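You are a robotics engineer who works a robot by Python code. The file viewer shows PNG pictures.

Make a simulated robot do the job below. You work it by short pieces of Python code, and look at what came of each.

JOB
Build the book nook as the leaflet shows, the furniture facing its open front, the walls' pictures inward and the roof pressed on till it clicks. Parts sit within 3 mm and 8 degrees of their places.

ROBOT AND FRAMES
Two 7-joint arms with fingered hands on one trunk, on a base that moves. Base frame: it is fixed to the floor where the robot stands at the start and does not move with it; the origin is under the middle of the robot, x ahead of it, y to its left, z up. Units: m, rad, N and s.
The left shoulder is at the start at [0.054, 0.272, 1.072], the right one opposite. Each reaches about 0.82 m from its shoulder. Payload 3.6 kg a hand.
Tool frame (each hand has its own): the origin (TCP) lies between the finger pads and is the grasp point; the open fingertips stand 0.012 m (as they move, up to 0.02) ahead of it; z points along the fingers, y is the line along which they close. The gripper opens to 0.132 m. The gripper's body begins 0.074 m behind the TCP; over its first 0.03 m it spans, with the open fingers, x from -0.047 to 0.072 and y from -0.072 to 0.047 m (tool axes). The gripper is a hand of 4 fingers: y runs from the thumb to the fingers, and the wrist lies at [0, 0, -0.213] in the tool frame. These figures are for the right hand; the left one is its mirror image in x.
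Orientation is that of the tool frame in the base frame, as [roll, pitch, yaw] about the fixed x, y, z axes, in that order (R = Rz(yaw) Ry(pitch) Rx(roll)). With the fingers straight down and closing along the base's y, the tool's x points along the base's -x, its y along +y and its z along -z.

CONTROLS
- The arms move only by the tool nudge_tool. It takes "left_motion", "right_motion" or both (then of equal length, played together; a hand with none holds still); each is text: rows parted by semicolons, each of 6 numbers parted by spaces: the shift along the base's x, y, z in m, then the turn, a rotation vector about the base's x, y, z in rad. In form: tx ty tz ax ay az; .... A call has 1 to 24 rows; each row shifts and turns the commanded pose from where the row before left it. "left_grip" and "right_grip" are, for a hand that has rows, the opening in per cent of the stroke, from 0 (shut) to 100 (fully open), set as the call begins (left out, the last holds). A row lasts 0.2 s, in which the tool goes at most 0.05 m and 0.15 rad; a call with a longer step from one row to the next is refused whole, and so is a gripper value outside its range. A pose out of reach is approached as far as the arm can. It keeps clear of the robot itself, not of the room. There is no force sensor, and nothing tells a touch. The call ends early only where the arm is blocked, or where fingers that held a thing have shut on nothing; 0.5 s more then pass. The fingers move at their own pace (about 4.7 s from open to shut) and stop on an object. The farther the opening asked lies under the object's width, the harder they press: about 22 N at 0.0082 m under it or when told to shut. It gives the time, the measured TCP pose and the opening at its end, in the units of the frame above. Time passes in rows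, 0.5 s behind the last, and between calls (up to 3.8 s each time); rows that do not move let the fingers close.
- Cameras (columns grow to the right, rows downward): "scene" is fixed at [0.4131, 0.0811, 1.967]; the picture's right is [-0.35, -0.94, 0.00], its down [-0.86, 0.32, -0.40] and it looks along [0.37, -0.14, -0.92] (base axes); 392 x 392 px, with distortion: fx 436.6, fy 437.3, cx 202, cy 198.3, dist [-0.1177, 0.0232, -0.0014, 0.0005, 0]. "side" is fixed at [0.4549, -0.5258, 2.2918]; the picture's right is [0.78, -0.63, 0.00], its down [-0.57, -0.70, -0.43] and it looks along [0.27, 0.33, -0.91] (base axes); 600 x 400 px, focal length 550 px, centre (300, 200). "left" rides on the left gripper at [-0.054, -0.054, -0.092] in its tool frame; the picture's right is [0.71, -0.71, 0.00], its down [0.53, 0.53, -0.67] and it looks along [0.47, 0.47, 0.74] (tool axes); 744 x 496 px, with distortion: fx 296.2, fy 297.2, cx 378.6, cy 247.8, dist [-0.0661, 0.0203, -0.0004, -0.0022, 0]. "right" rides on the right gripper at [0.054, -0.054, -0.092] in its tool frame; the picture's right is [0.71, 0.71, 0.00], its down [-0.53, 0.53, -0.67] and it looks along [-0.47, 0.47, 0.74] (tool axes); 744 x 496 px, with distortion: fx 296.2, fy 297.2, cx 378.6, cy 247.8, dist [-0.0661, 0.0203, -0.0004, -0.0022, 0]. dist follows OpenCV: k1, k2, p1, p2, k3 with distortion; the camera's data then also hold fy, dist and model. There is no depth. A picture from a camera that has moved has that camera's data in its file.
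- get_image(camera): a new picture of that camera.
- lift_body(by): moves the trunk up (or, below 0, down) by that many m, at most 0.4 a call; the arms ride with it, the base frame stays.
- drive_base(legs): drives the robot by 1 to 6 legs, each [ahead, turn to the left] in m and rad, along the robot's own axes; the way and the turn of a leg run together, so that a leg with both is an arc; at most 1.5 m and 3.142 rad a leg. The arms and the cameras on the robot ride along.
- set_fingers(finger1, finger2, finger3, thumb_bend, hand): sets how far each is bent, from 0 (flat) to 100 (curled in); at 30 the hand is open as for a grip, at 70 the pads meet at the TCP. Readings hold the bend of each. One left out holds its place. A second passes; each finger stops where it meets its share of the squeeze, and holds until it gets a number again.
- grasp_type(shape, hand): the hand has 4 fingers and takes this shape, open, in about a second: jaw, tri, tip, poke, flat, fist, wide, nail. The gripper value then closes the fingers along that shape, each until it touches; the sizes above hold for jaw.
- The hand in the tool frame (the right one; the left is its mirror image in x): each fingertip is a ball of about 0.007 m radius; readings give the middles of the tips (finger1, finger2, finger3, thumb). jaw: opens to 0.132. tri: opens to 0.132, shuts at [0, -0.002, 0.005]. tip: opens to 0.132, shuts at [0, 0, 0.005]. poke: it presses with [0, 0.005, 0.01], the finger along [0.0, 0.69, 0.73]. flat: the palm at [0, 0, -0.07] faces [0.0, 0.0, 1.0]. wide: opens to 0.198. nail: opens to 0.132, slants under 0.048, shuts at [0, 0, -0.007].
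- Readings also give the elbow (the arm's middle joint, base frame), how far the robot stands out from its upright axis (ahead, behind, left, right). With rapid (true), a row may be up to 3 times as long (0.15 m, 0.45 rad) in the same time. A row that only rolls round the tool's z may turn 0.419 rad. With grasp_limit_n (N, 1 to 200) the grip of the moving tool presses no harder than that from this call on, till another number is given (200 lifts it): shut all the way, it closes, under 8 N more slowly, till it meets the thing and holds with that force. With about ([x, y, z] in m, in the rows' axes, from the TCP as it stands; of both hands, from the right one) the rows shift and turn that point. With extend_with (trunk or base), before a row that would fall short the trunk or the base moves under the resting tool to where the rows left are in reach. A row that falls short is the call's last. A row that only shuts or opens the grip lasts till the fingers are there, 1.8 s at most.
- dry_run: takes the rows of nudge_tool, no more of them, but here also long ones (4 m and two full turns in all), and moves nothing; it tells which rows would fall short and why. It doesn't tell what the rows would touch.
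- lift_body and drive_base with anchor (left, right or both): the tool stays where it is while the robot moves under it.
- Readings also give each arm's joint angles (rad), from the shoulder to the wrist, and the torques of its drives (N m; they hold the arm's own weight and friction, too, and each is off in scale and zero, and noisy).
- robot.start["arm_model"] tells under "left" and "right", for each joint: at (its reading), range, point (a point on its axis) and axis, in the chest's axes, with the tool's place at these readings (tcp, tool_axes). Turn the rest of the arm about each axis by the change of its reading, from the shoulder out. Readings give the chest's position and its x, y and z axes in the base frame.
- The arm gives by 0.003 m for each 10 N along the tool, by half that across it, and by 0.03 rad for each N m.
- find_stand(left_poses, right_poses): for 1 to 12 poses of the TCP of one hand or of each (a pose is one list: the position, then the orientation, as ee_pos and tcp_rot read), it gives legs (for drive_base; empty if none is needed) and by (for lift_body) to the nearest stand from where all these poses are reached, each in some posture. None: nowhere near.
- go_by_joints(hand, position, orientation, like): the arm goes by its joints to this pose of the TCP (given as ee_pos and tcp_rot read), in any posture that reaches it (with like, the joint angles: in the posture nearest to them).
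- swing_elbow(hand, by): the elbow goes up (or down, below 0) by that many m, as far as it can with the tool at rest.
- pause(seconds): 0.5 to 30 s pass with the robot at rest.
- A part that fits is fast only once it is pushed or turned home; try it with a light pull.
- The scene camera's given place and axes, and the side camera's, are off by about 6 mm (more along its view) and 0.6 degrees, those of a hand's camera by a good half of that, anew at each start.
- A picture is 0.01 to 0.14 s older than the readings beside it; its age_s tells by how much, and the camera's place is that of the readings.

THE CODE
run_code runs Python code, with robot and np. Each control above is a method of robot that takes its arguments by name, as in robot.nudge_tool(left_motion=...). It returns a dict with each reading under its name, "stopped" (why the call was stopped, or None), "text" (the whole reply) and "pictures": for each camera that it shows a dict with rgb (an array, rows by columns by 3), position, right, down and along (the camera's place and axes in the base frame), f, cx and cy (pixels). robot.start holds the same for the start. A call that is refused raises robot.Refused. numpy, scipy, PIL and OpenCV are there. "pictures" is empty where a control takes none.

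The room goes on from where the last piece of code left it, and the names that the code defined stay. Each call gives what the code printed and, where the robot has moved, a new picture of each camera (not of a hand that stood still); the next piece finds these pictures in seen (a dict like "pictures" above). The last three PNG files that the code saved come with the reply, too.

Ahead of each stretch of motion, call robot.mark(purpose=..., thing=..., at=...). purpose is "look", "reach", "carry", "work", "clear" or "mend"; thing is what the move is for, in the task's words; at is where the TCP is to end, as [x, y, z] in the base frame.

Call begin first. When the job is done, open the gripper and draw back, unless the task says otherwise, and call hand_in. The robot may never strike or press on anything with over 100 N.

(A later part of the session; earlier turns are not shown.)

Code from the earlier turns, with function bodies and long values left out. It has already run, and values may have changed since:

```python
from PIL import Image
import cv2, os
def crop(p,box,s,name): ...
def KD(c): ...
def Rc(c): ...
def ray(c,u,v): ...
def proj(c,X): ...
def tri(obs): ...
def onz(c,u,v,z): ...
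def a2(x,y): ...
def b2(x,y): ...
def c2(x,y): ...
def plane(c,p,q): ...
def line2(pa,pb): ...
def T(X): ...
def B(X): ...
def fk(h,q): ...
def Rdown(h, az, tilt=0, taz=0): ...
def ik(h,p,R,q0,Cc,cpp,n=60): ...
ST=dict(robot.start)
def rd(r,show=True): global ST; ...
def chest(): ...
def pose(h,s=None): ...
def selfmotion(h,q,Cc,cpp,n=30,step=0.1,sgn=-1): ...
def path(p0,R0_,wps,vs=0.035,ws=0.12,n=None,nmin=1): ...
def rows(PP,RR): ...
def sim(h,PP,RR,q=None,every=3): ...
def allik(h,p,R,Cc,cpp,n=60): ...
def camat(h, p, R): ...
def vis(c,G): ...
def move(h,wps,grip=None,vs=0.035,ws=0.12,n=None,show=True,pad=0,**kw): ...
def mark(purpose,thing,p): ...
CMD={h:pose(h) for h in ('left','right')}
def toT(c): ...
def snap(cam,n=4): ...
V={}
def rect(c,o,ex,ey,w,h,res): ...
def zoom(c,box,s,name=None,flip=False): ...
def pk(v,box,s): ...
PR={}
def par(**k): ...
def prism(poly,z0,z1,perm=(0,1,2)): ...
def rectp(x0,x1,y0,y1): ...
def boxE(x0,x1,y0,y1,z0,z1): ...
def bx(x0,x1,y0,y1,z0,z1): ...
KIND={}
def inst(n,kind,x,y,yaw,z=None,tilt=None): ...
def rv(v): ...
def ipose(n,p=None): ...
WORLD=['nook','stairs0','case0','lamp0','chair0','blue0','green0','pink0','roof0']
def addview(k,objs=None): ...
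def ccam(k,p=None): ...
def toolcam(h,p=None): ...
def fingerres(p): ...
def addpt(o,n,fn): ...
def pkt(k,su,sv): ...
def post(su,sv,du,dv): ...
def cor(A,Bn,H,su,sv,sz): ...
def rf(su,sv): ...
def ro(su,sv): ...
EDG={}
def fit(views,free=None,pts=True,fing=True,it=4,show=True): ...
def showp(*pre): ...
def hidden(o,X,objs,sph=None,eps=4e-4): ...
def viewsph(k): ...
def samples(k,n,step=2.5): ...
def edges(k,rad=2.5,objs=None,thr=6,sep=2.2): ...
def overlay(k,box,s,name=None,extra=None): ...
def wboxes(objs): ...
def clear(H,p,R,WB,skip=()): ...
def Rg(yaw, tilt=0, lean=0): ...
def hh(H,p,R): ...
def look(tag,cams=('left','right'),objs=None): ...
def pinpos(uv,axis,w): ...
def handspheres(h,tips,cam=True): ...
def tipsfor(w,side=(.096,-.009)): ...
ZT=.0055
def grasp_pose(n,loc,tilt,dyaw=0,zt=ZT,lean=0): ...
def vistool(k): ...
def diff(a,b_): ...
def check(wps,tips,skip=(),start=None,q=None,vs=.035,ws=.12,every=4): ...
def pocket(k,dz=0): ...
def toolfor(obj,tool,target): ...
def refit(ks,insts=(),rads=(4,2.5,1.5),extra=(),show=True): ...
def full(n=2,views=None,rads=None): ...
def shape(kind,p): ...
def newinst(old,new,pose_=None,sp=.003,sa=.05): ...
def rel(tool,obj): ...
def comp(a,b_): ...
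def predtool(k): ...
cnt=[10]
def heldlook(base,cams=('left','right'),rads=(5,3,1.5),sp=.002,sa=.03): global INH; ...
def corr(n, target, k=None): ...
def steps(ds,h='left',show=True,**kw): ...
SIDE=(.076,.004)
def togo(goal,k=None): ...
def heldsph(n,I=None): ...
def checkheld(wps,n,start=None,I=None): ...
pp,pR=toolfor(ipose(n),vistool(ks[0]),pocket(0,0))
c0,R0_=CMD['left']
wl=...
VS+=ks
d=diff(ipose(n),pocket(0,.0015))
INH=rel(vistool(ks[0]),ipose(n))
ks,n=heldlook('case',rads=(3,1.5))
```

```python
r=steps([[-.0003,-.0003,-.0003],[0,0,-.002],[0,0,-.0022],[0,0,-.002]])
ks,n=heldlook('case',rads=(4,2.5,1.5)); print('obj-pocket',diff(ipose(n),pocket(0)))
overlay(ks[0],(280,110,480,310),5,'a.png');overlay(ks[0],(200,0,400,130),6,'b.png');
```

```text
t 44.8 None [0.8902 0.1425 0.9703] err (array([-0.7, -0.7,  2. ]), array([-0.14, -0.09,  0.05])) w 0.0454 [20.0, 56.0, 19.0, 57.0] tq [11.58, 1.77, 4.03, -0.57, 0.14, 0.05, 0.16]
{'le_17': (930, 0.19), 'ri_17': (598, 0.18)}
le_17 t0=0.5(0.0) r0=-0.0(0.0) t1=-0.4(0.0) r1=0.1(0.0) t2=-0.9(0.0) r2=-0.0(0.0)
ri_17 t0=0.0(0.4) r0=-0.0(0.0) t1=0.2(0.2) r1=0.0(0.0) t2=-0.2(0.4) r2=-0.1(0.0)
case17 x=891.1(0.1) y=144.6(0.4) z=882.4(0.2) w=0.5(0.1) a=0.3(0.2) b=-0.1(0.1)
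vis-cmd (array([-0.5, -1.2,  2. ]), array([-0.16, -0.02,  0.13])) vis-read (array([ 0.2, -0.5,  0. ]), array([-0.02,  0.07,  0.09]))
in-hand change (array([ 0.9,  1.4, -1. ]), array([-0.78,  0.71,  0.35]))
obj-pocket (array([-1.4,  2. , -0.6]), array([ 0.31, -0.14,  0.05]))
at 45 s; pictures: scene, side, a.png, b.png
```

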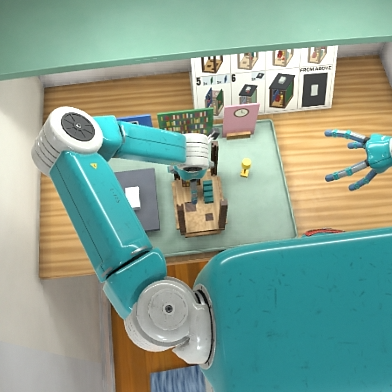

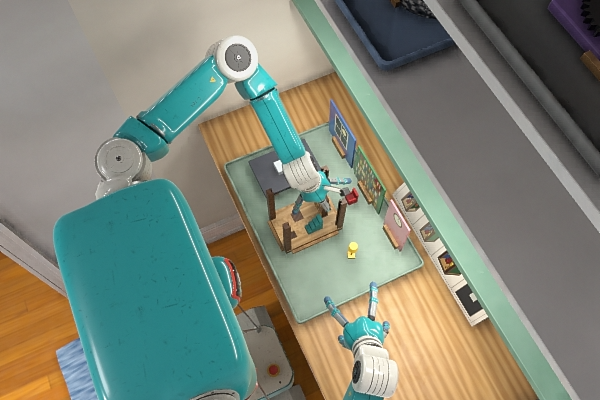

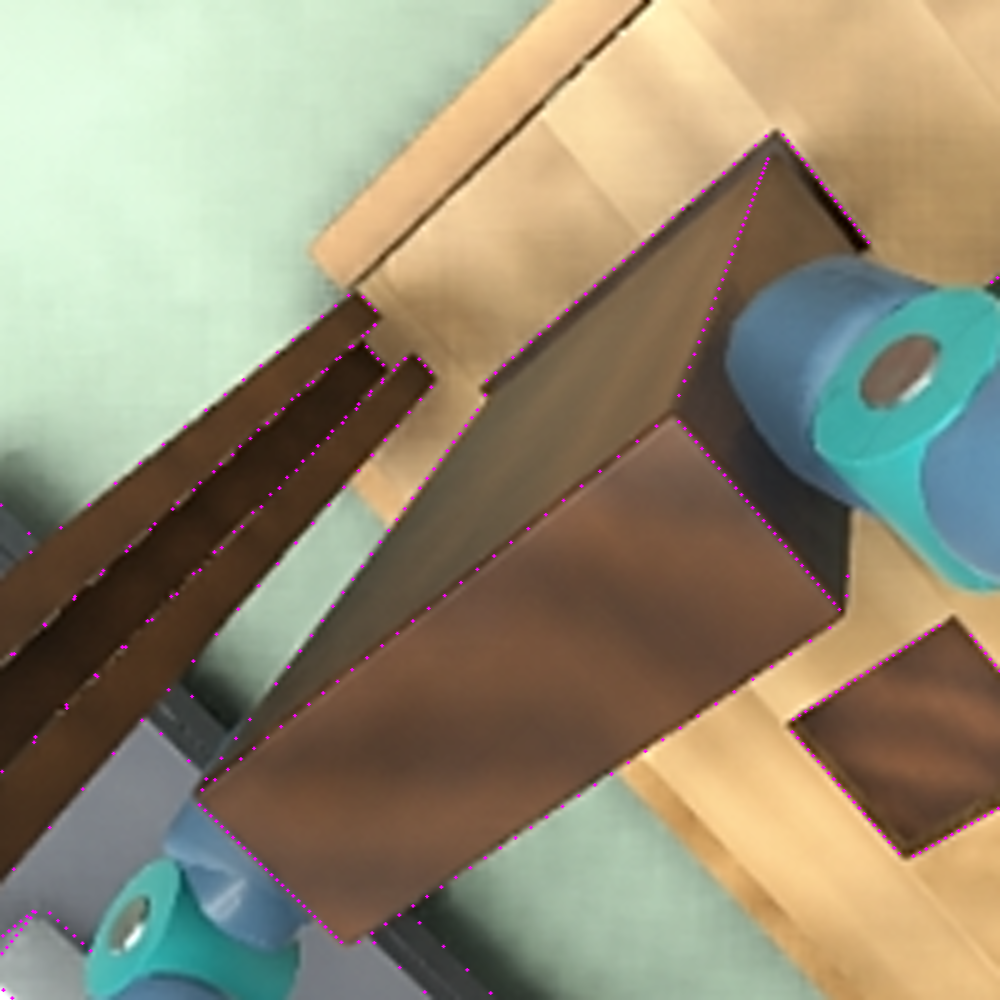

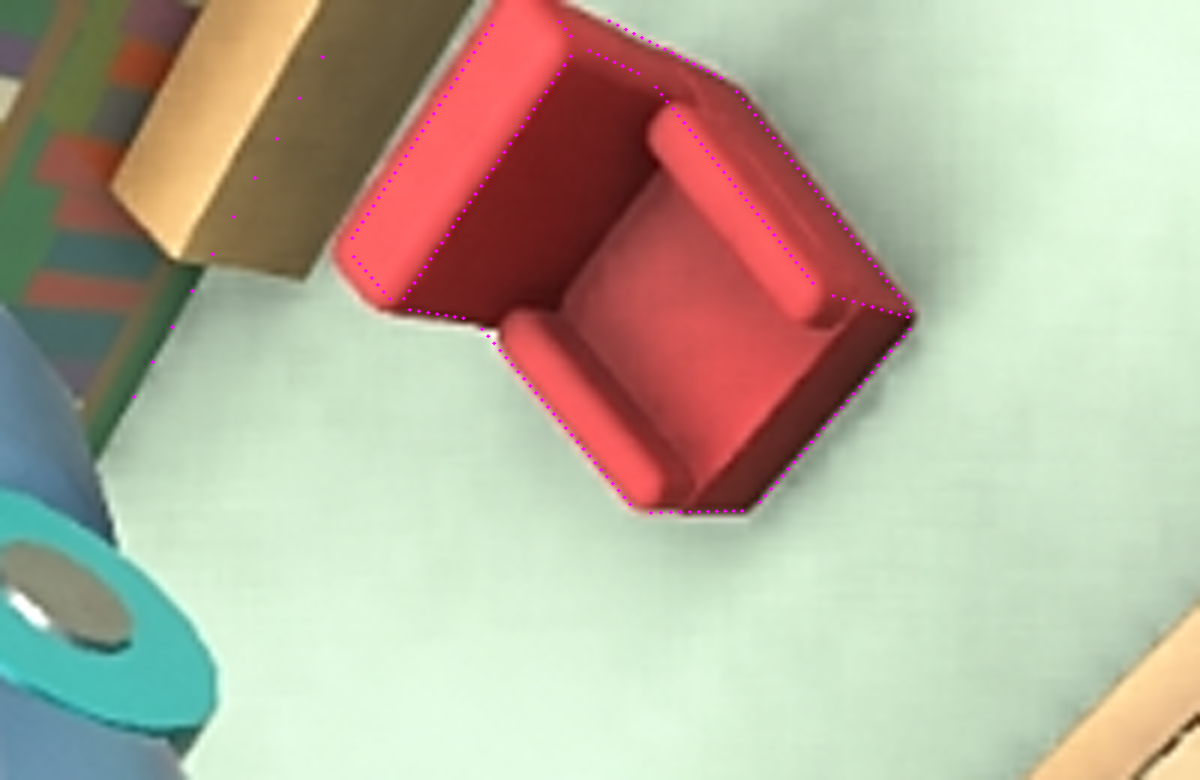

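```python
def edges(k,rad=2.5,objs=None,thr=6,sep=2.2):
    c=V[k]; im=c['rgb'].astype(np.float32); EDG[k]={}
    A={n:samples(k,n) for n in c['objs']}
    for n in objs or c['objs']:
        ei,tt,uv,d=A[n]
        if len(ei)==0: continue
        nn=np.stack([-d[:,1],d[:,0]],1); s=np.arange(-rad-1,rad+1.01,.25); pr=0
        for a in (-1,0,1):
            Q=(uv[:,None]+s[None,:,None]*nn[:,None]+a*d[:,None]).astype(np.float32); pr=pr+cv2.remap(im,Q[...,0],Q[...,1],cv2.INTER_CUBIC)/3
        g=np.linalg.norm(pr[:,4:]-pr[:,:-4],axis=2); sm=s[2:-2]
        pkk=np.zeros_like(g); pkk[:,1:-1]=(g[:,1:-1]>=g[:,2:])&(g[:,1:-1]>=g[:,:-2])
        sc=g*pkk*np.exp(-.5*(sm/(rad*.7))**2); j=np.clip(sc.argmax(1),1,len(sm)-2); I=np.arange(len(j))
        den=g[I,j-1]-2*g[I,j]+g[I,j+1]; of=sm[j]+.25*np.clip(.5*(g[I,j-1]-g[I,j+1])/np.minimum(den,-1e-6),-1,1)
        dd=uv[None]-uv[:,None]; near=(abs((dd*nn[:,None]).sum(2))<sep)&(abs((dd*d[:,None]).sum(2))<3)&(ei[None]!=ei[:,None])&(abs(d@d.T)>.95)
        ok=(sc[I,j]>0)&(g[I,j]>thr)&(~near.any(1)|(KIND[n]=='lamp'))
        for m in A:
            if m==n: continue
            t,R=ipose(m); E=shape(KIND[m],PR)[0]
            if m=='nook':   # pocket rims count even if hidden
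                E=E[:16]@R.T+t; cc=ccam(k); u2=proj(cc,(E[:,None,0]+(E[:,None,1]-E[:,None,0])*np.linspace(0,1,30)[None,:,None]).reshape(-1,3)).reshape(16,30,2)
                d2=np.gradient(u2,axis=1).reshape(-1,2); d2/=np.linalg.norm(d2,axis=1)[:,None]+1e-9; u2=np.vstack([u2.reshape(-1,2),A[m][2]]); d2=np.vstack([d2,A[m][3]])
            else: u2,d2=A[m][2:]
            if len(u2):
                dd=u2[None]-uv[:,None]; ok&=~((abs((dd*nn[:,None]).sum(2))<max(3,rad))&(abs((dd*d[:,None]).sum(2))<5)&(abs(d@d2.T)>.95)).any(1)
        w=np.minimum(1,g[I,j]/25)/0.7*(.4 if KIND[n]=='chair' and n=='chair0' else 1)
        if ok.any(): EDG[k][n]=(ei[ok],tt[ok],(uv+of[:,None]*nn)[ok],nn[ok],w[ok])
refit(['le_14','ri_14'],['case14'],rads=(2,1.5),show=False); I14=rel(vistool('le_14'),ipose('case14'))
for j in (15,16,17):
    print(j,'by grasp picture',diff(comp(vistool(f'le_{j}'),I14),pocket(0)))
    refit([f'le_{j}',f'ri_{j}'],[f'case{j}'],rads=(2.5,1.5),show=False); print('   refit',diff(ipose(f'case{j}'),pocket(0)))
t,R=pocket(0)
ims=[rect(ccam(k),t+R@[.018,.035,0],-R[:,1],-R[:,0],.07,.036,.0001) for k in ('le_15','le_16','le_17','ri_17')]
Image.fromarray((255*(np.vstack([np.hstack(ims[:2]),np.hstack(ims[2:])])/255.)**.7).astype(np.uint8)).save('a.png')
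```

```text
15 by grasp picture (array([ 0.9, -1.9,  3.8]), array([-0.42,  0.07,  0.13]))
   refit (array([ 0.6, -1. ,  3.1]), array([-0.04,  0.09,  0.07]))
16 by grasp picture (array([-0.4,  0.3,  2.2]), array([-0.44,  0.07,  0.13]))
   refit (array([-0.3,  0.9,  1.6]), array([-0.23, -0.21,  0.19]))
17 by grasp picture (array([-1. ,  0.5, -0.5]), array([-0.42, -0.11,  0.11]))
   refit (array([-1.3,  2. , -0.6]), array([ 0.32, -0.13,  0.08]))
at 45 s; pictures: a.png
```

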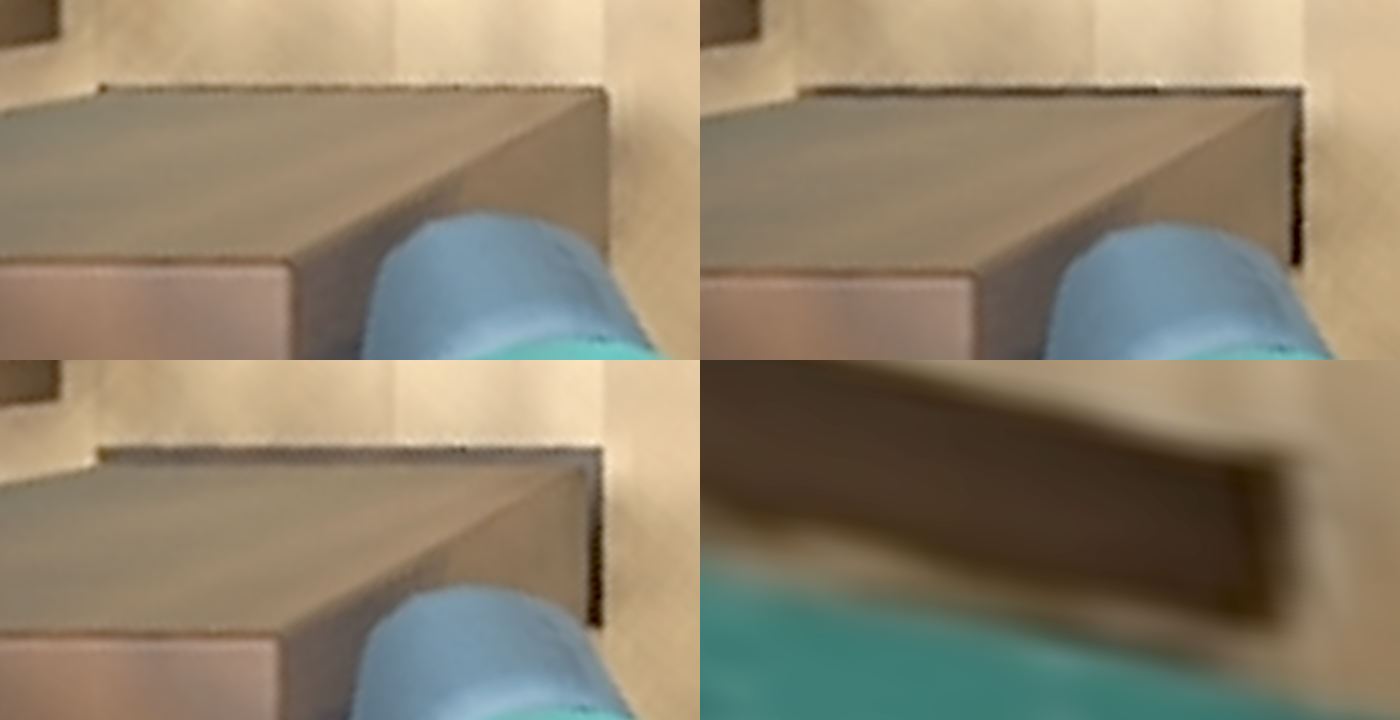

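```python
mark('mend','bookcase',pp-[0,0,.005])
r=steps([[0,0,.0035],[.0008,-.0007,.001]])
ks,n=heldlook('case',rads=(3,1.5)); print('obj-pocket',diff(ipose(n),pocket(0)),diff(comp(vistool(ks[0]),I14),pocket(0)))
im=rect(ccam(ks[0]),t+R@[.018,.035,0],-R[:,1],-R[:,0],.07,.036,.00005)
Image.fromarray((255*(im/255.)**.7).astype(np.uint8)).save('a.png')
```

```text
t 45.6 None [0.89   0.141  0.9746] err (array([-1.8, -1.5,  1.8]), array([-0.14,  0.25,  0.22])) w 0.0454 [20.0, 56.0, 19.0, 57.0] tq [13.96, 1.96, 5.63, -0.9, 0.0, -0.02, 0.04]
{'le_18': (931, 0.16), 'ri_18': (527, 0.17)}
le_18 t0=-0.5(0.0) r0=-0.0(0.0) t1=-0.3(0.0) r1=0.0(0.0) t2=-0.8(0.0) r2=0.0(0.0)
ri_18 t0=-0.1(0.4) r0=-0.0(0.0) t1=0.2(0.2) r1=0.0(0.0) t2=-0.2(0.4) r2=-0.1(0.0)
case18 x=890.3(0.1) y=143.8(0.4) z=884.1(0.2) w=0.5(0.1) a=0.2(0.2) b=-0.2(0.1)
vis-cmd (array([-2.1, -1.2, -0.1]), array([-0.16,  0.15,  0.16])) vis-read (array([-0.4,  0.3, -1.9]), array([-0.02, -0.1 , -0.06]))
in-hand change (array([-0. , -0.1,  0.7]), array([ 0.06, -0.18, -0.07]))
obj-pocket (array([-2.2,  1.2,  1. ]), array([ 0.24, -0.16,  0.12])) (array([-2.1, -0.2,  1.8]), array([-0.41,  0.05,  0.13]))
at 46 s; pictures: scene, side, a.png
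```

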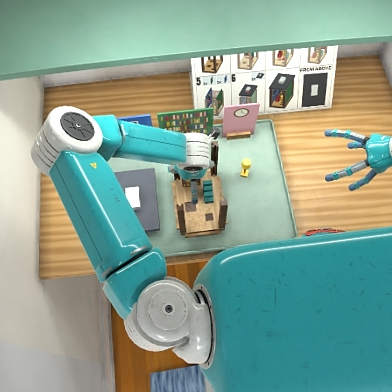

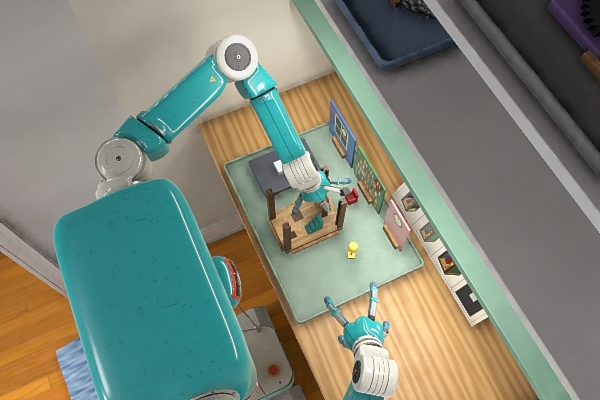

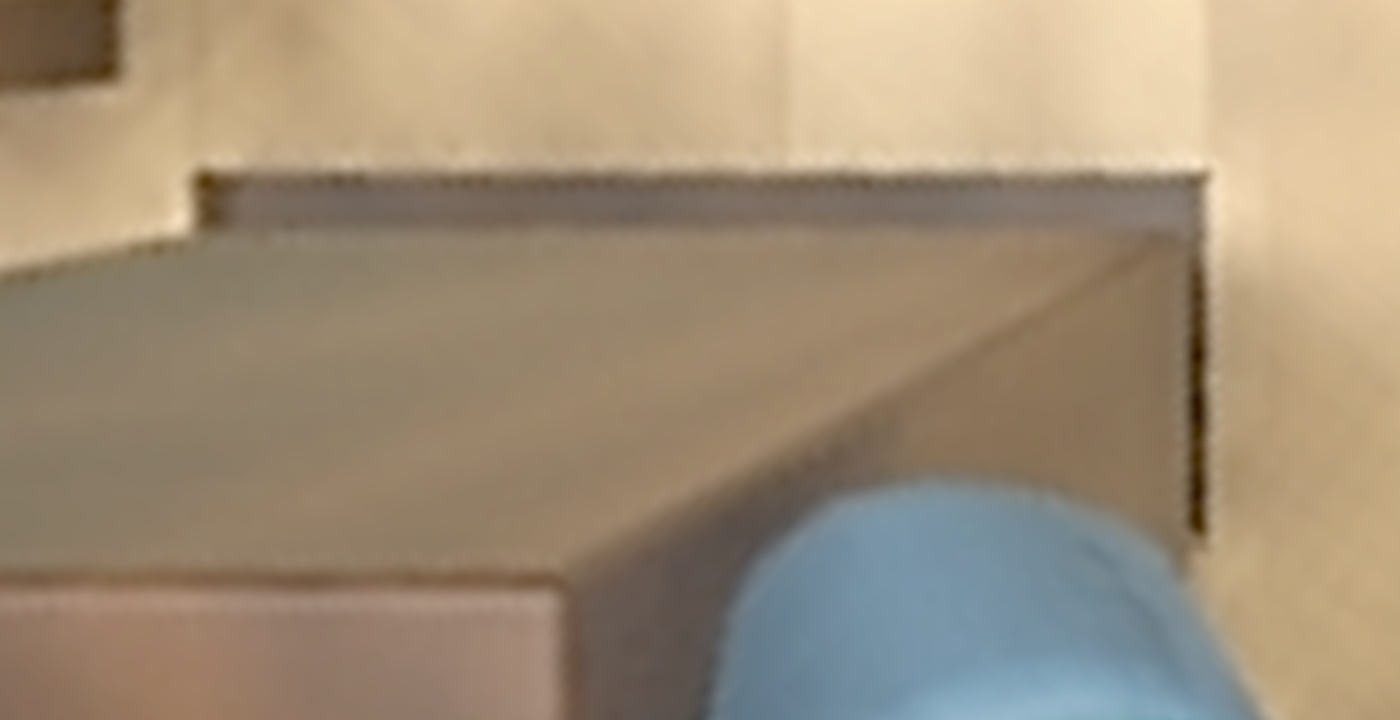

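```python
r=steps([[.0018,0,-.0004]])
ks,n=heldlook('case',rads=(3,1.5)); print('obj-pocket',diff(ipose(n),pocket(0)),diff(comp(vistool(ks[0]),I14),pocket(0)))
im=rect(ccam(ks[0]),t+R@[.018,.035,0],-R[:,1],-R[:,0],.07,.036,.00005)
Image.fromarray((255*(im/255.)**.7).astype(np.uint8)).save('a.png')
```

```text
t 46.2 None [0.8925 0.1418 0.9723] err (array([-1.1, -0.7, -0.1]), array([-0.14,  0.2 ,  0.22])) w 0.0454 [20.0, 56.0, 19.0, 57.0] tq [13.34, 1.86, 4.99, -0.76, -0.03, -0.01, 0.06]
{'le_19': (863, 0.16), 'ri_19': (525, 0.17)}
le_19 t0=-0.1(0.0) r0=0.1(0.0) t1=-0.3(0.0) r1=0.0(0.0) t2=-1.5(0.0) r2=-0.0(0.0)
ri_19 t0=-0.1(0.4) r0=-0.0(0.0) t1=0.2(0.2) r1=0.0(0.0) t2=-0.2(0.4) r2=-0.1(0.0)
case19 x=892.7(0.2) y=144.1(0.4) z=883.9(0.2) w=0.5(0.1) a=0.3(0.2) b=-0.2(0.1)
vis-cmd (array([-1.6, -1. ,  0.1]), array([-0.16,  0.13,  0.16])) vis-read (array([-0.5, -0.3,  0.2]), array([-0.02, -0.06, -0.06]))
in-hand change (array([-0.1,  0.1,  0.1]), array([-0.01, -0.06,  0.07]))
obj-pocket (array([0.2, 1.5, 0.8]), array([ 0.26, -0.23,  0.05])) (array([0.3, 0.1, 1.6]), array([-0.42,  0.04,  0.13]))
at 46 s; pictures: scene, side, a.png
```

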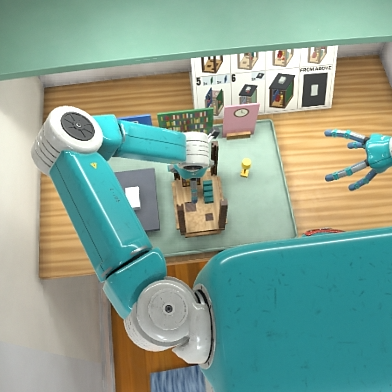

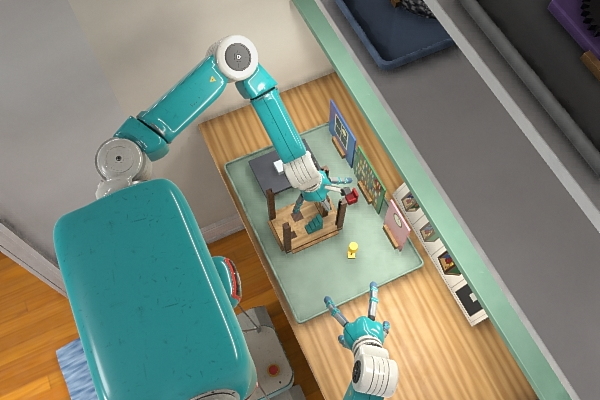

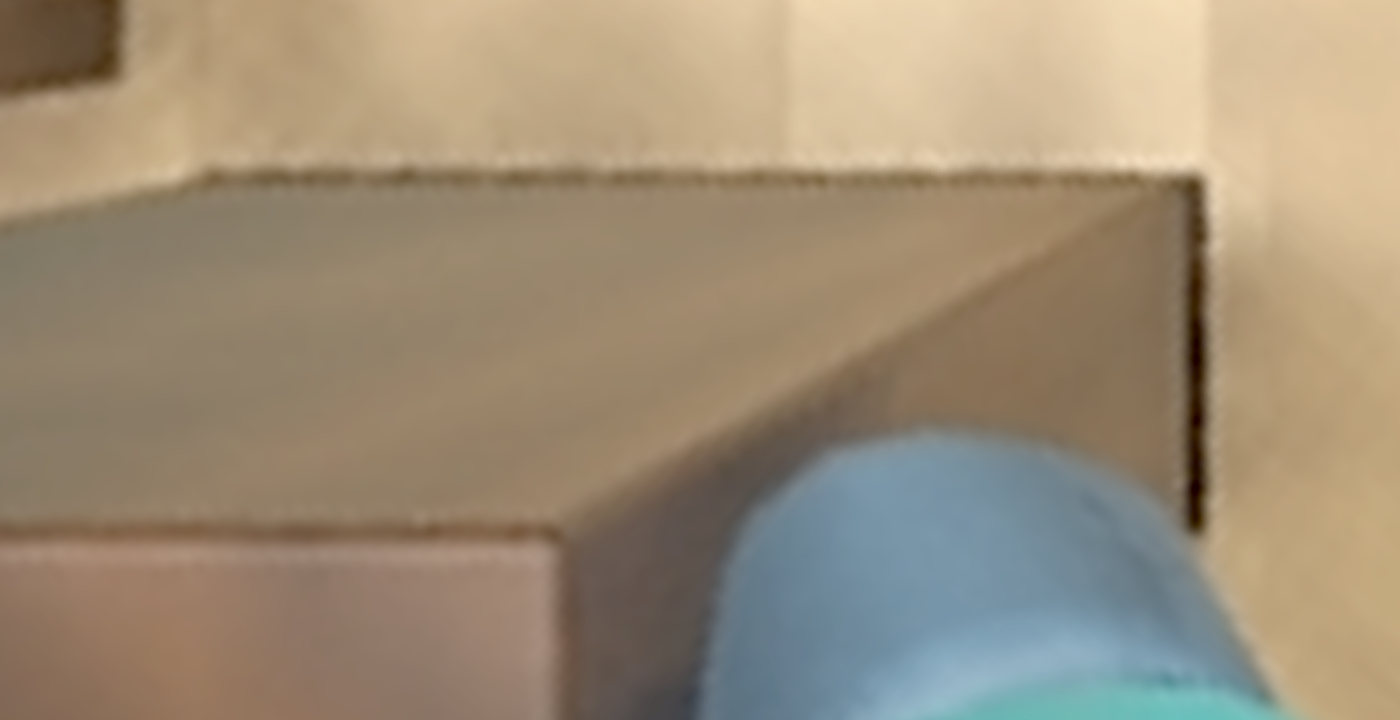

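```python
mark('carry','bookcase',pp-[0,0,.005])
r=steps([[-.0002,-.0003,-.0012],[0,0,-.0014]])
ks,n=heldlook('case',rads=(3,1.5)); print('obj-pocket',diff(ipose(n),pocket(0)),diff(comp(vistool(ks[0]),I14),pocket(0)))
im=rect(ccam(ks[0]),t+R@[.018,.035,0],-R[:,1],-R[:,0],.07,.036,.00005)
Image.fromarray((255*(im/255.)**.7).astype(np.uint8)).save('a.png')
```

```text
t 46.9 None [0.8913 0.1423 0.9704] err (array([-2. ,  0.2,  0.6]), array([-0.14,  0.2 ,  0.22])) w 0.0454 [20.0, 56.0, 19.0, 57.0] tq [13.3, 1.9, 4.97, -0.55, -0.15, 0.02, 0.07]
{'le_20': (853, 0.19), 'ri_20': (530, 0.17)}
le_20 t0=0.3(0.0) r0=0.1(0.0) t1=0.3(0.0) r1=0.1(0.0) t2=0.1(0.0) r2=-0.0(0.0)
ri_20 t0=-0.1(0.4) r0=-0.0(0.0) t1=0.2(0.3) r1=0.0(0.0) t2=-0.3(0.4) r2=-0.1(0.0)
case20 x=892.1(0.2) y=144.2(0.4) z=881.2(0.2) w=0.4(0.1) a=0.3(0.2) b=-0.1(0.1)
vis-cmd (array([-1.9, -0.6,  0. ]), array([-0.13,  0.08,  0.13])) vis-read (array([ 0.2, -0.8, -0.6]), array([ 0.01, -0.11, -0.09]))
in-hand change (array([ 0.2,  0.1, -0. ]), array([-0.04,  0.16,  0.03]))
obj-pocket (array([-0.4,  1.6, -1.9]), array([ 0.33, -0.12,  0.01])) (array([-0.2,  0.1, -1. ]), array([-0.39, -0.01,  0.1 ]))
at 47 s; pictures: scene, side, a.png
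```

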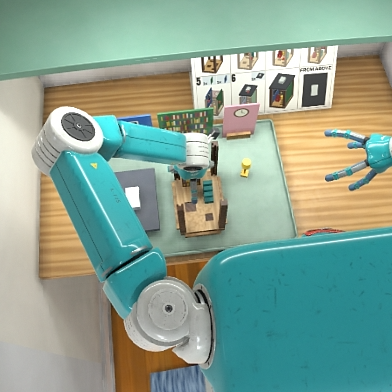

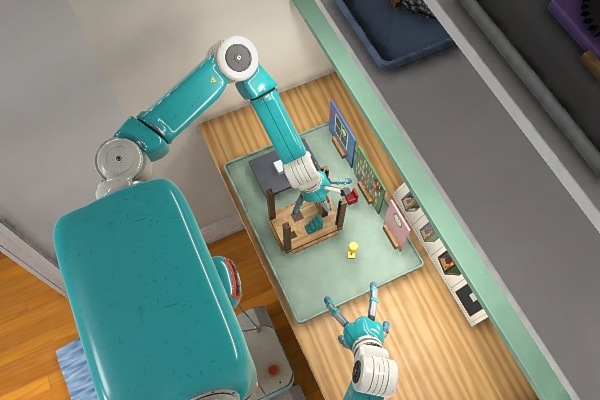

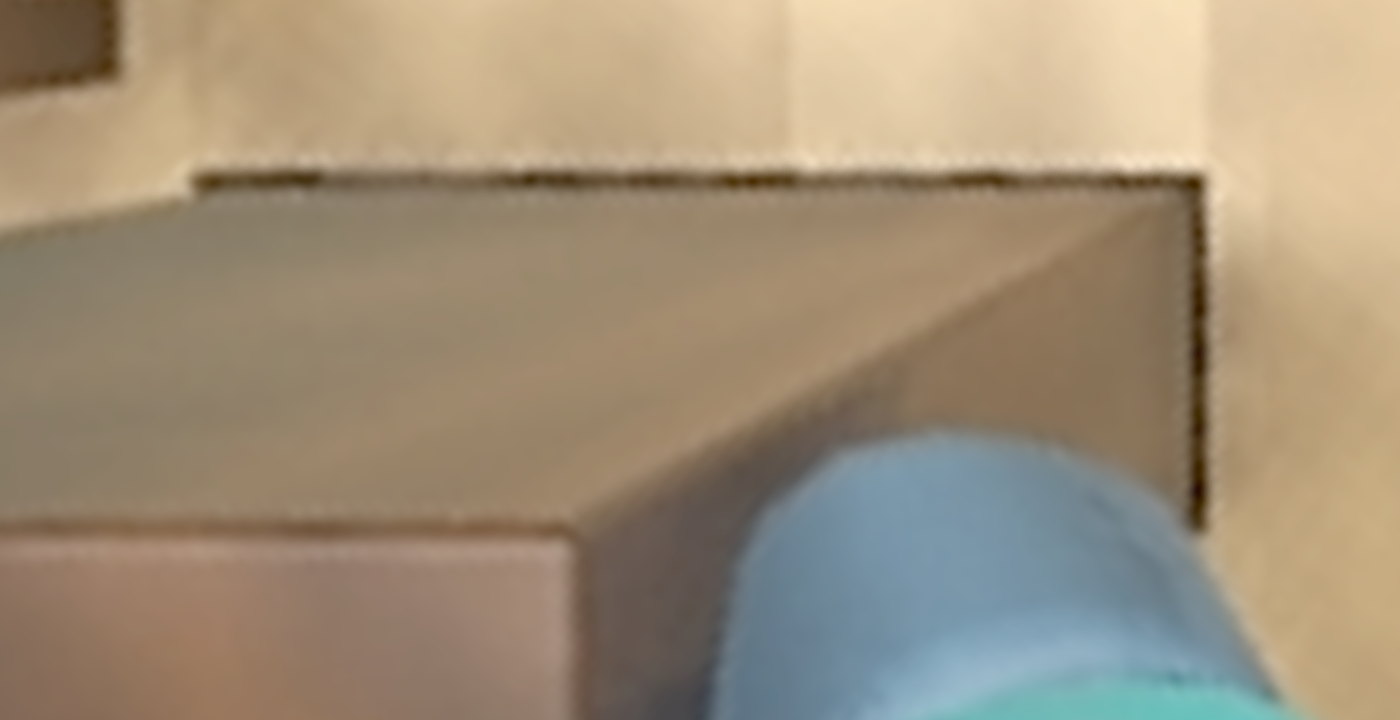

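```python
VS.remove('le_20'); cnt[0]=30
r=steps([[0.0002,0,-.002],[0,0,-.002]])
ks,n=heldlook('case',rads=(3,1.5)); print('obj-pocket',diff(ipose(n),pocket(0)),diff(comp(vistool(ks[0]),I14),pocket(0)))
# lamp options
for dy in (0,90,-90,180):
  for hz in (.064,):
    for tl in (-28,-24,-20,-16,-12,12,16,20,24,28):
        gp,gR=grasp_pose('lamp0',[0,0,hz],tl,dy); pp,pR=toolfor(ipose('lamp0'),(gp,gR),pocket(3,-.005))
        a=[clear(handspheres('left',tp),p_,R_,wboxes(WORLD),('lamp0',))[0] for p_,R_ in ((gp,gR),(pp,pR)) for tp in (tipsfor(.036),tipsfor(.02,SIDE))]
        if min(x[0] for x in a[2:])>0: print(dy,tl,a)
```

```text
t 47.8 None [0.892  0.1414 0.9663] err (array([-1.6, -0.8,  0.5]), array([-0.14,  0.2 ,  0.22])) w 0.0454 [19.0, 56.0, 19.0, 57.0] tq [13.07, 2.21, 4.95, -0.29, 0.02, 0.04, 0.14]
{'le_31': (805, 0.27), 'ri_31': (527, 0.18)}
le_31 t0=-0.1(0.0) r0=-0.1(0.0) t1=-0.8(0.0) r1=0.0(0.0) t2=-0.0(0.0) r2=0.0(0.0)
ri_31 t0=-0.1(0.4) r0=-0.0(0.0) t1=0.2(0.2) r1=0.0(0.0) t2=-0.3(0.4) r2=-0.1(0.0)
case31 x=892.8(0.2) y=143.9(0.4) z=877.4(0.2) w=0.4(0.1) a=0.5(0.2) b=-0.4(0.1)
vis-cmd (array([-1.7, -1.3,  0.1]), array([-0.19,  0.08,  0.14])) vis-read (array([-0.1, -0.5, -0.4]), array([-0.05, -0.11, -0.08]))
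in-hand change (array([-0.4,  0.4, -0. ]), array([-0.2 , -0.27,  0.11]))
obj-pocket (array([ 0.3,  1.3, -5.7]), array([ 0.5 , -0.39, -0.02])) (array([ 0.2, -0.6, -5. ]), array([-0.45, -0.01,  0.11]))
90 -12 [(0.008, 0, 'nook'), (0.0102, 0, 'nook'), (0.0005, 4, 'nook'), (0.0005, 4, 'nook')]
-90 12 [(0.008, 2, 'nook'), (0.0102, 2, 'nook'), (0.0005, 4, 'nook'), (0.0005, 4, 'nook')]
at 48 s; pictures: scene, left, side
```

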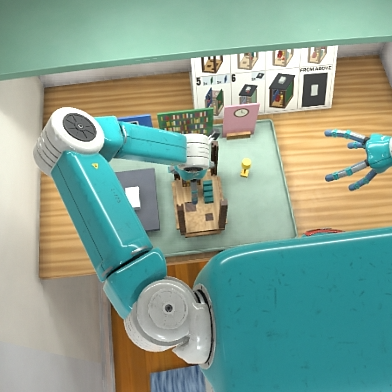

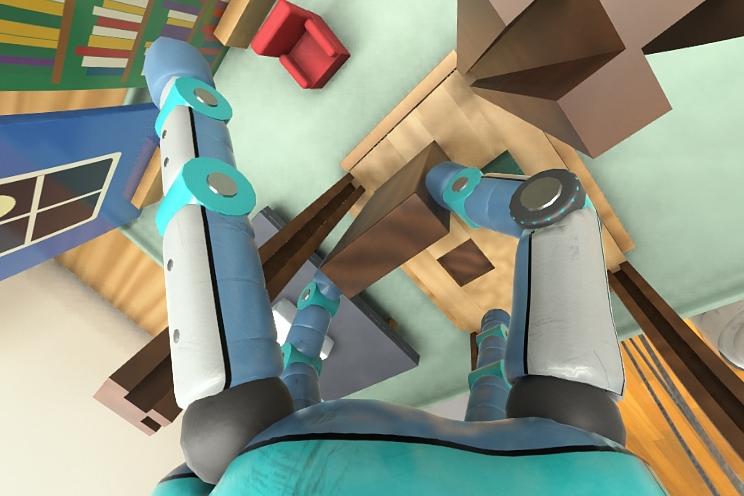

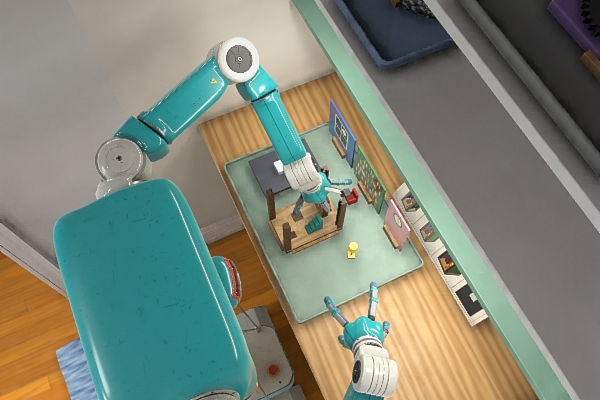

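```python
def Rt_(yaw,tilt,taz):
    ax=np.array([-np.sin(np.radians(taz)),np.cos(np.radians(taz)),0]); return rv(ax*np.radians(tilt))@Rg(yaw)
def jaw(w): r=w/2+.007; return [[-r,0,ZT],[0,r,ZT],[r,0,ZT],[0,-r,ZT]]
WB=wboxes(WORLD);Hj=handspheres('left',jaw(.036)); t3,R3=pocket(3,-.005); res=[]
for yaw in range(-90,181,15):
  for tl in (12,15,18,21):
    for taz in (10,25,40,55):
        R=R3@Rt_(yaw,tl,taz); p=t3+[0,0,.064]-ZT*R[:,2]
        res.append((clear(Hj,p,R,WB,('lamp0',))[0],yaw,tl,taz))
for a in sorted(res,key=lambda a:-a[0][0]+a[2]*1e-4)[:25]: print(a)
```

```text
((0.0138, 2, 'nook'), 90, 21, 40)
((0.0136, 6, 'nook'), 0, 21, 40)
((0.0124, 4, 'nook'), 0, 18, 40)
((0.0124, 4, 'nook'), 90, 18, 40)
((0.0127, 6, 'nook'), 90, 21, 25)
((0.0126, 6, 'nook'), 0, 21, 10)
((0.0111, 6, 'nook'), -90, 21, 40)
((0.0108, 4, 'nook'), 0, 18, 25)
((0.0108, 4, 'nook'), 90, 18, 25)
((0.0104, 6, 'nook'), 0, 21, 25)
((0.0101, 6, 'nook'), -90, 21, 10)
((0.0097, 4, 'nook'), 0, 18, 55)
((0.0097, 4, 'nook'), 90, 18, 55)
((0.0096, 4, 'nook'), 0, 18, 10)
((0.0096, 4, 'nook'), 90, 18, 10)
((0.0097, 6, 'nook'), -90, 21, 25)
((0.0093, 6, 'nook'), -90, 18, 10)
((0.0094, 6, 'nook'), 90, 21, 10)
((0.0088, 6, 'nook'), -90, 18, 40)
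((0.0086, 6, 'nook'), -90, 18, 55)
((0.0082, 6, 'nook'), -90, 18, 25)
((0.0082, 3, 'nook'), -75, 18, 40)
((0.0082, 1, 'nook'), 105, 18, 40)
((0.0084, 3, 'nook'), -75, 21, 40)
((0.0084, 1, 'nook'), 105, 21, 40)
at 48 s; pictures: none, as the robot has not moved
```

```python
mark('clear','bookcase',CMD['left'][0])
r=rd(robot.set_fingers(hand='left',finger1=51,finger2=51,finger3=51,thumb_bend=51)); print(ST['left_fingertips'],ST['left_shape'])
gR=ipose('lamp0')[1]@Rt_(0,17,35); gp=ipose('lamp0')[0]+[0,0,.0635]-ZT*gR[:,2]
c0,R0_=CMD['left']
wl=[(c0+[-.004,0,.03],R0_),(c0+[-.03,-.02,.095],Rt_(-5,10,175)),([.88,.04,1.07],Rt_(-15,5,20)),(gp+[0,.002,.075],gR),(gp+[0,0,.025],gR)]
q=check(wl,ST['left_fingertips']); q=check([(gp,gR)],ST['left_fingertips'],start=wl[-1],q=q)
ks=look('rel_case'); newinst(n,'caseF'); 
for k in ks: V[k]['objs']=list(WORLD)
refit(ks,['caseF']); print(diff(ipose('caseF'),pocket(0)))
```

```text
t 49.1 stopped None
  left [0.8919 0.1416 0.9661] y [-0.012  1.     0.01 ] z [ 0.305  0.013 -0.952] w 0.0679 [27.0, 51.0, 29.0, 51.0] el [0.761 0.349 1.361] q [1.58, 0.812, -2.005, 1.911, -2.073, 0.867, 0.106]
  right [ 0.805  -0.1991  1.101 ] y [-0.692  0.634  0.345] z [ 0.253  0.661 -0.706] w 0.1321 [30.0, 30.0, 30.0, 30.0] el [ 0.579 -0.454  1.048] q [0.307, 0.428, -0.126, 2.314, -2.046, 1.702, 1.758]
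[[-0.0741, -0.0003, 0.0062], [0.0004, 0.0377, 0.0057], [0.0733, -0.0002, 0.0071], [0.0, -0.0379, 0.0047]] fingers
  clear [(-0.0224, 5, 0.75, 'shelf'), (0.0044, 1, 0.0, 'nook'), (0.0051, 1, 0.0, 'case31'), (0.0212, 1, 1.0, 'lamp0'), (0.0291, 3, 0.0, 'stairs13')]
  elbow max [0.789 0.359 1.426] min [0.742 0.193 1.28 ] end [0.784 0.193 1.28 ] q [ 1.47  0.26 -1.74  0.9  -1.08  1.28 -1.15] qmax [ 1.79  0.91 -1.71  2.03 -1.06  1.32  0.1 ] qmin [ 1.47  0.26 -2.01  0.9  -2.07  0.87 -1.15] ikerr 0.0002
  clear [(0.02, 1, 0.5, 'lamp0'), (0.0233, 1, 0.0, 'nook'), (0.0381, 0, 1.0, 'tray'), (0.0425, 5, 0.0, 'shelf'), (0.0449, 6, 1.0, 'pink0')]
  elbow max [0.784 0.193 1.28 ] min [0.779 0.184 1.261] end [0.779 0.184 1.261] q [ 1.42  0.21 -1.75  0.82 -1.09  1.27 -1.19] qmax [ 1.47  0.26 -1.74  0.9  -1.08  1.28 -1.15] qmin [ 1.42  0.21 -1.75  0.82 -1.09  1.27 -1.19] ikerr 0.0001
{'le_rel_case': (909, 0.18), 'ri_rel_case': (516, 0.17)}
le_rel_case t0=-0.2(0.0) r0=-0.0(0.0) t1=-0.9(0.0) r1=0.0(0.0) t2=-0.0(0.0) r2=0.0(0.0)
ri_rel_case t0=-0.1(0.4) r0=-0.0(0.0) t1=0.2(0.3) r1=0.0(0.0) t2=-0.2(0.4) r2=-0.1(0.0)
caseF x=892.6(0.2) y=143.3(0.3) z=877.4(0.2) w=1.0(0.1) a=0.4(0.2) b=-0.2(0.1)
vis-cmd (array([-1.9, -1.2, -0.2]), array([-0.17,  0.12,  0.15])) vis-read (array([-0.2, -0.6, -0.5]), array([-0.03, -0.08, -0.07]))
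(array([ 0.1,  0.7, -5.7]), array([ 0.37, -0.21,  0.59]))
at 49 s; pictures: scene, left, side
```

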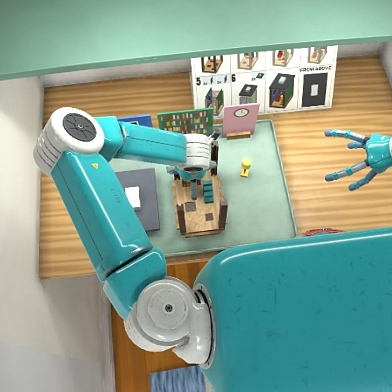

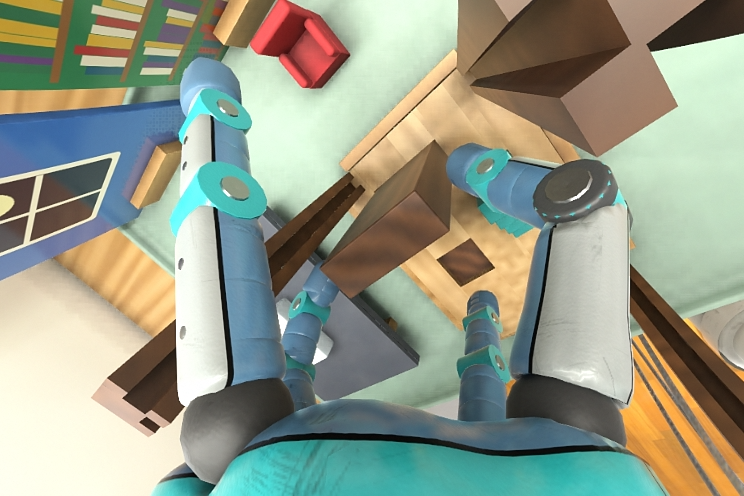

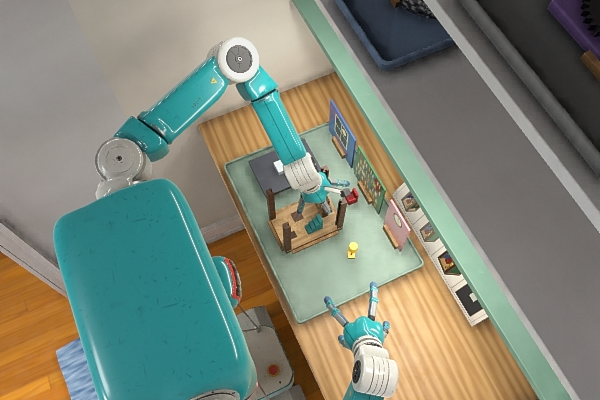

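```python
wl=[(c0+[-.004,0,.035],R0_),(c0+[-.035,-.02,.10],Rt_(-5,10,175)),([.85,.04,1.065],Rt_(-15,2,20)),(gp+[-.035,.005,.06],Rt_(-21,14,14)),(gp+[-.006,0,.03],gR),(gp+[.001,.001,.01],gR)]
q=check(wl,ST['left_fingertips']);q=check(wl,jaw(.061))
```

```text
clear [(0.0044, 1, 0.0, 'nook'), (0.0054, 1, 0.0, 'caseF'), (0.0197, 3, 1.0, 'lamp0'), (0.0244, 5, 0.76, 'shelf'), (0.0291, 3, 0.0, 'stairs13')]
  elbow max [0.789 0.36  1.429] min [0.74  0.189 1.267] end [0.781 0.189 1.267] q [ 1.43  0.23 -1.73  0.85 -1.1   1.28 -1.18] qmax [ 1.8   0.92 -1.73  2.05 -1.1   1.28  0.1 ] qmin [ 1.43  0.23 -2.01  0.85 -2.07  0.87 -1.18] ikerr 0.0002
  clear [(0.0045, 1, 0.0, 'nook'), (0.0052, 1, 0.0, 'caseF'), (0.0166, 0, 0.9, 'lamp0'), (0.0244, 5, 0.76, 'shelf'), (0.0259, 2, 0.0, 'stairs13')]
  elbow max [0.789 0.36  1.429] min [0.74  0.189 1.267] end [0.781 0.189 1.267] q [ 1.43  0.23 -1.73  0.85 -1.1   1.28 -1.18] qmax [ 1.8   0.92 -1.73  2.05 -1.1   1.28  0.1 ] qmin [ 1.43  0.23 -2.01  0.85 -2.07  0.87 -1.18] ikerr 0.0002
at 49 s; pictures: none, as the robot has not moved
```

```python
mark('reach','lamp',gp)
wl[-1]=(gp+[.001,.001,.004],gR)
r=move('left',wl,vs=.03); print(ST['left_fingertips'])
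ks=look('lampg'); refit(ks,['lamp0']); print('vis-goal',diff(vistool(ks[0]),(gp,gR)))
overlay(ks[0],(200,60,600,400),3,'a.png');
```

```text
t 52.3 stopped None
  left [ 0.9105 -0.0066  0.9392] y [ 0.337  0.926 -0.169] z [-0.287 -0.069 -0.955] w 0.0672 [28.0, 51.0, 26.0, 50.0] el [0.781 0.193 1.262] q [1.415, 0.236, -1.71, 0.857, -1.133, 1.279, -1.168]
  right [ 0.8051 -0.1991  1.101 ] y [-0.692  0.634  0.345] z [ 0.253  0.661 -0.706] w 0.1321 [30.0, 30.0, 30.0, 30.0] el [ 0.579 -0.454  1.048] q [0.307, 0.428, -0.126, 2.314, -2.046, 1.7, 1.758]
  err mm [-2.   1.3 -1. ] deg [0.02 0.19 0.15]
[[-0.0741, -0.0003, 0.0062], [0.0004, 0.0377, 0.0057], [0.0751, 0.0003, 0.0062], [-0.0003, -0.0354, 0.0048]]
{'le_lampg': (433, 0.33), 'ri_lampg': (377, 0.18)}
le_lampg t0=0.6(0.1) r0=0.0(0.0) t1=-0.3(0.1) r1=0.0(0.0) t2=0.5(0.1) r2=0.1(0.0)
ri_lampg t0=0.1(0.4) r0=-0.0(0.0) t1=0.1(0.3) r1=0.0(0.1) t2=-0.3(0.4) r2=-0.0(0.0)
lamp0 x=910.1(0.1) y=-9.6(0.1) w=-21.2(0.5)
vis-cmd (array([-1.5,  0.5, -0.4]), array([-0.12,  0.12,  0.26])) vis-read (array([ 0.5, -0.8,  0.5]), array([-0.14, -0.07,  0.11]))
vis-goal (array([-0.5,  1.5,  3.6]), array([-0.12,  0.12,  0.26]))
at 52 s; pictures: scene, left, side, a.png
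```

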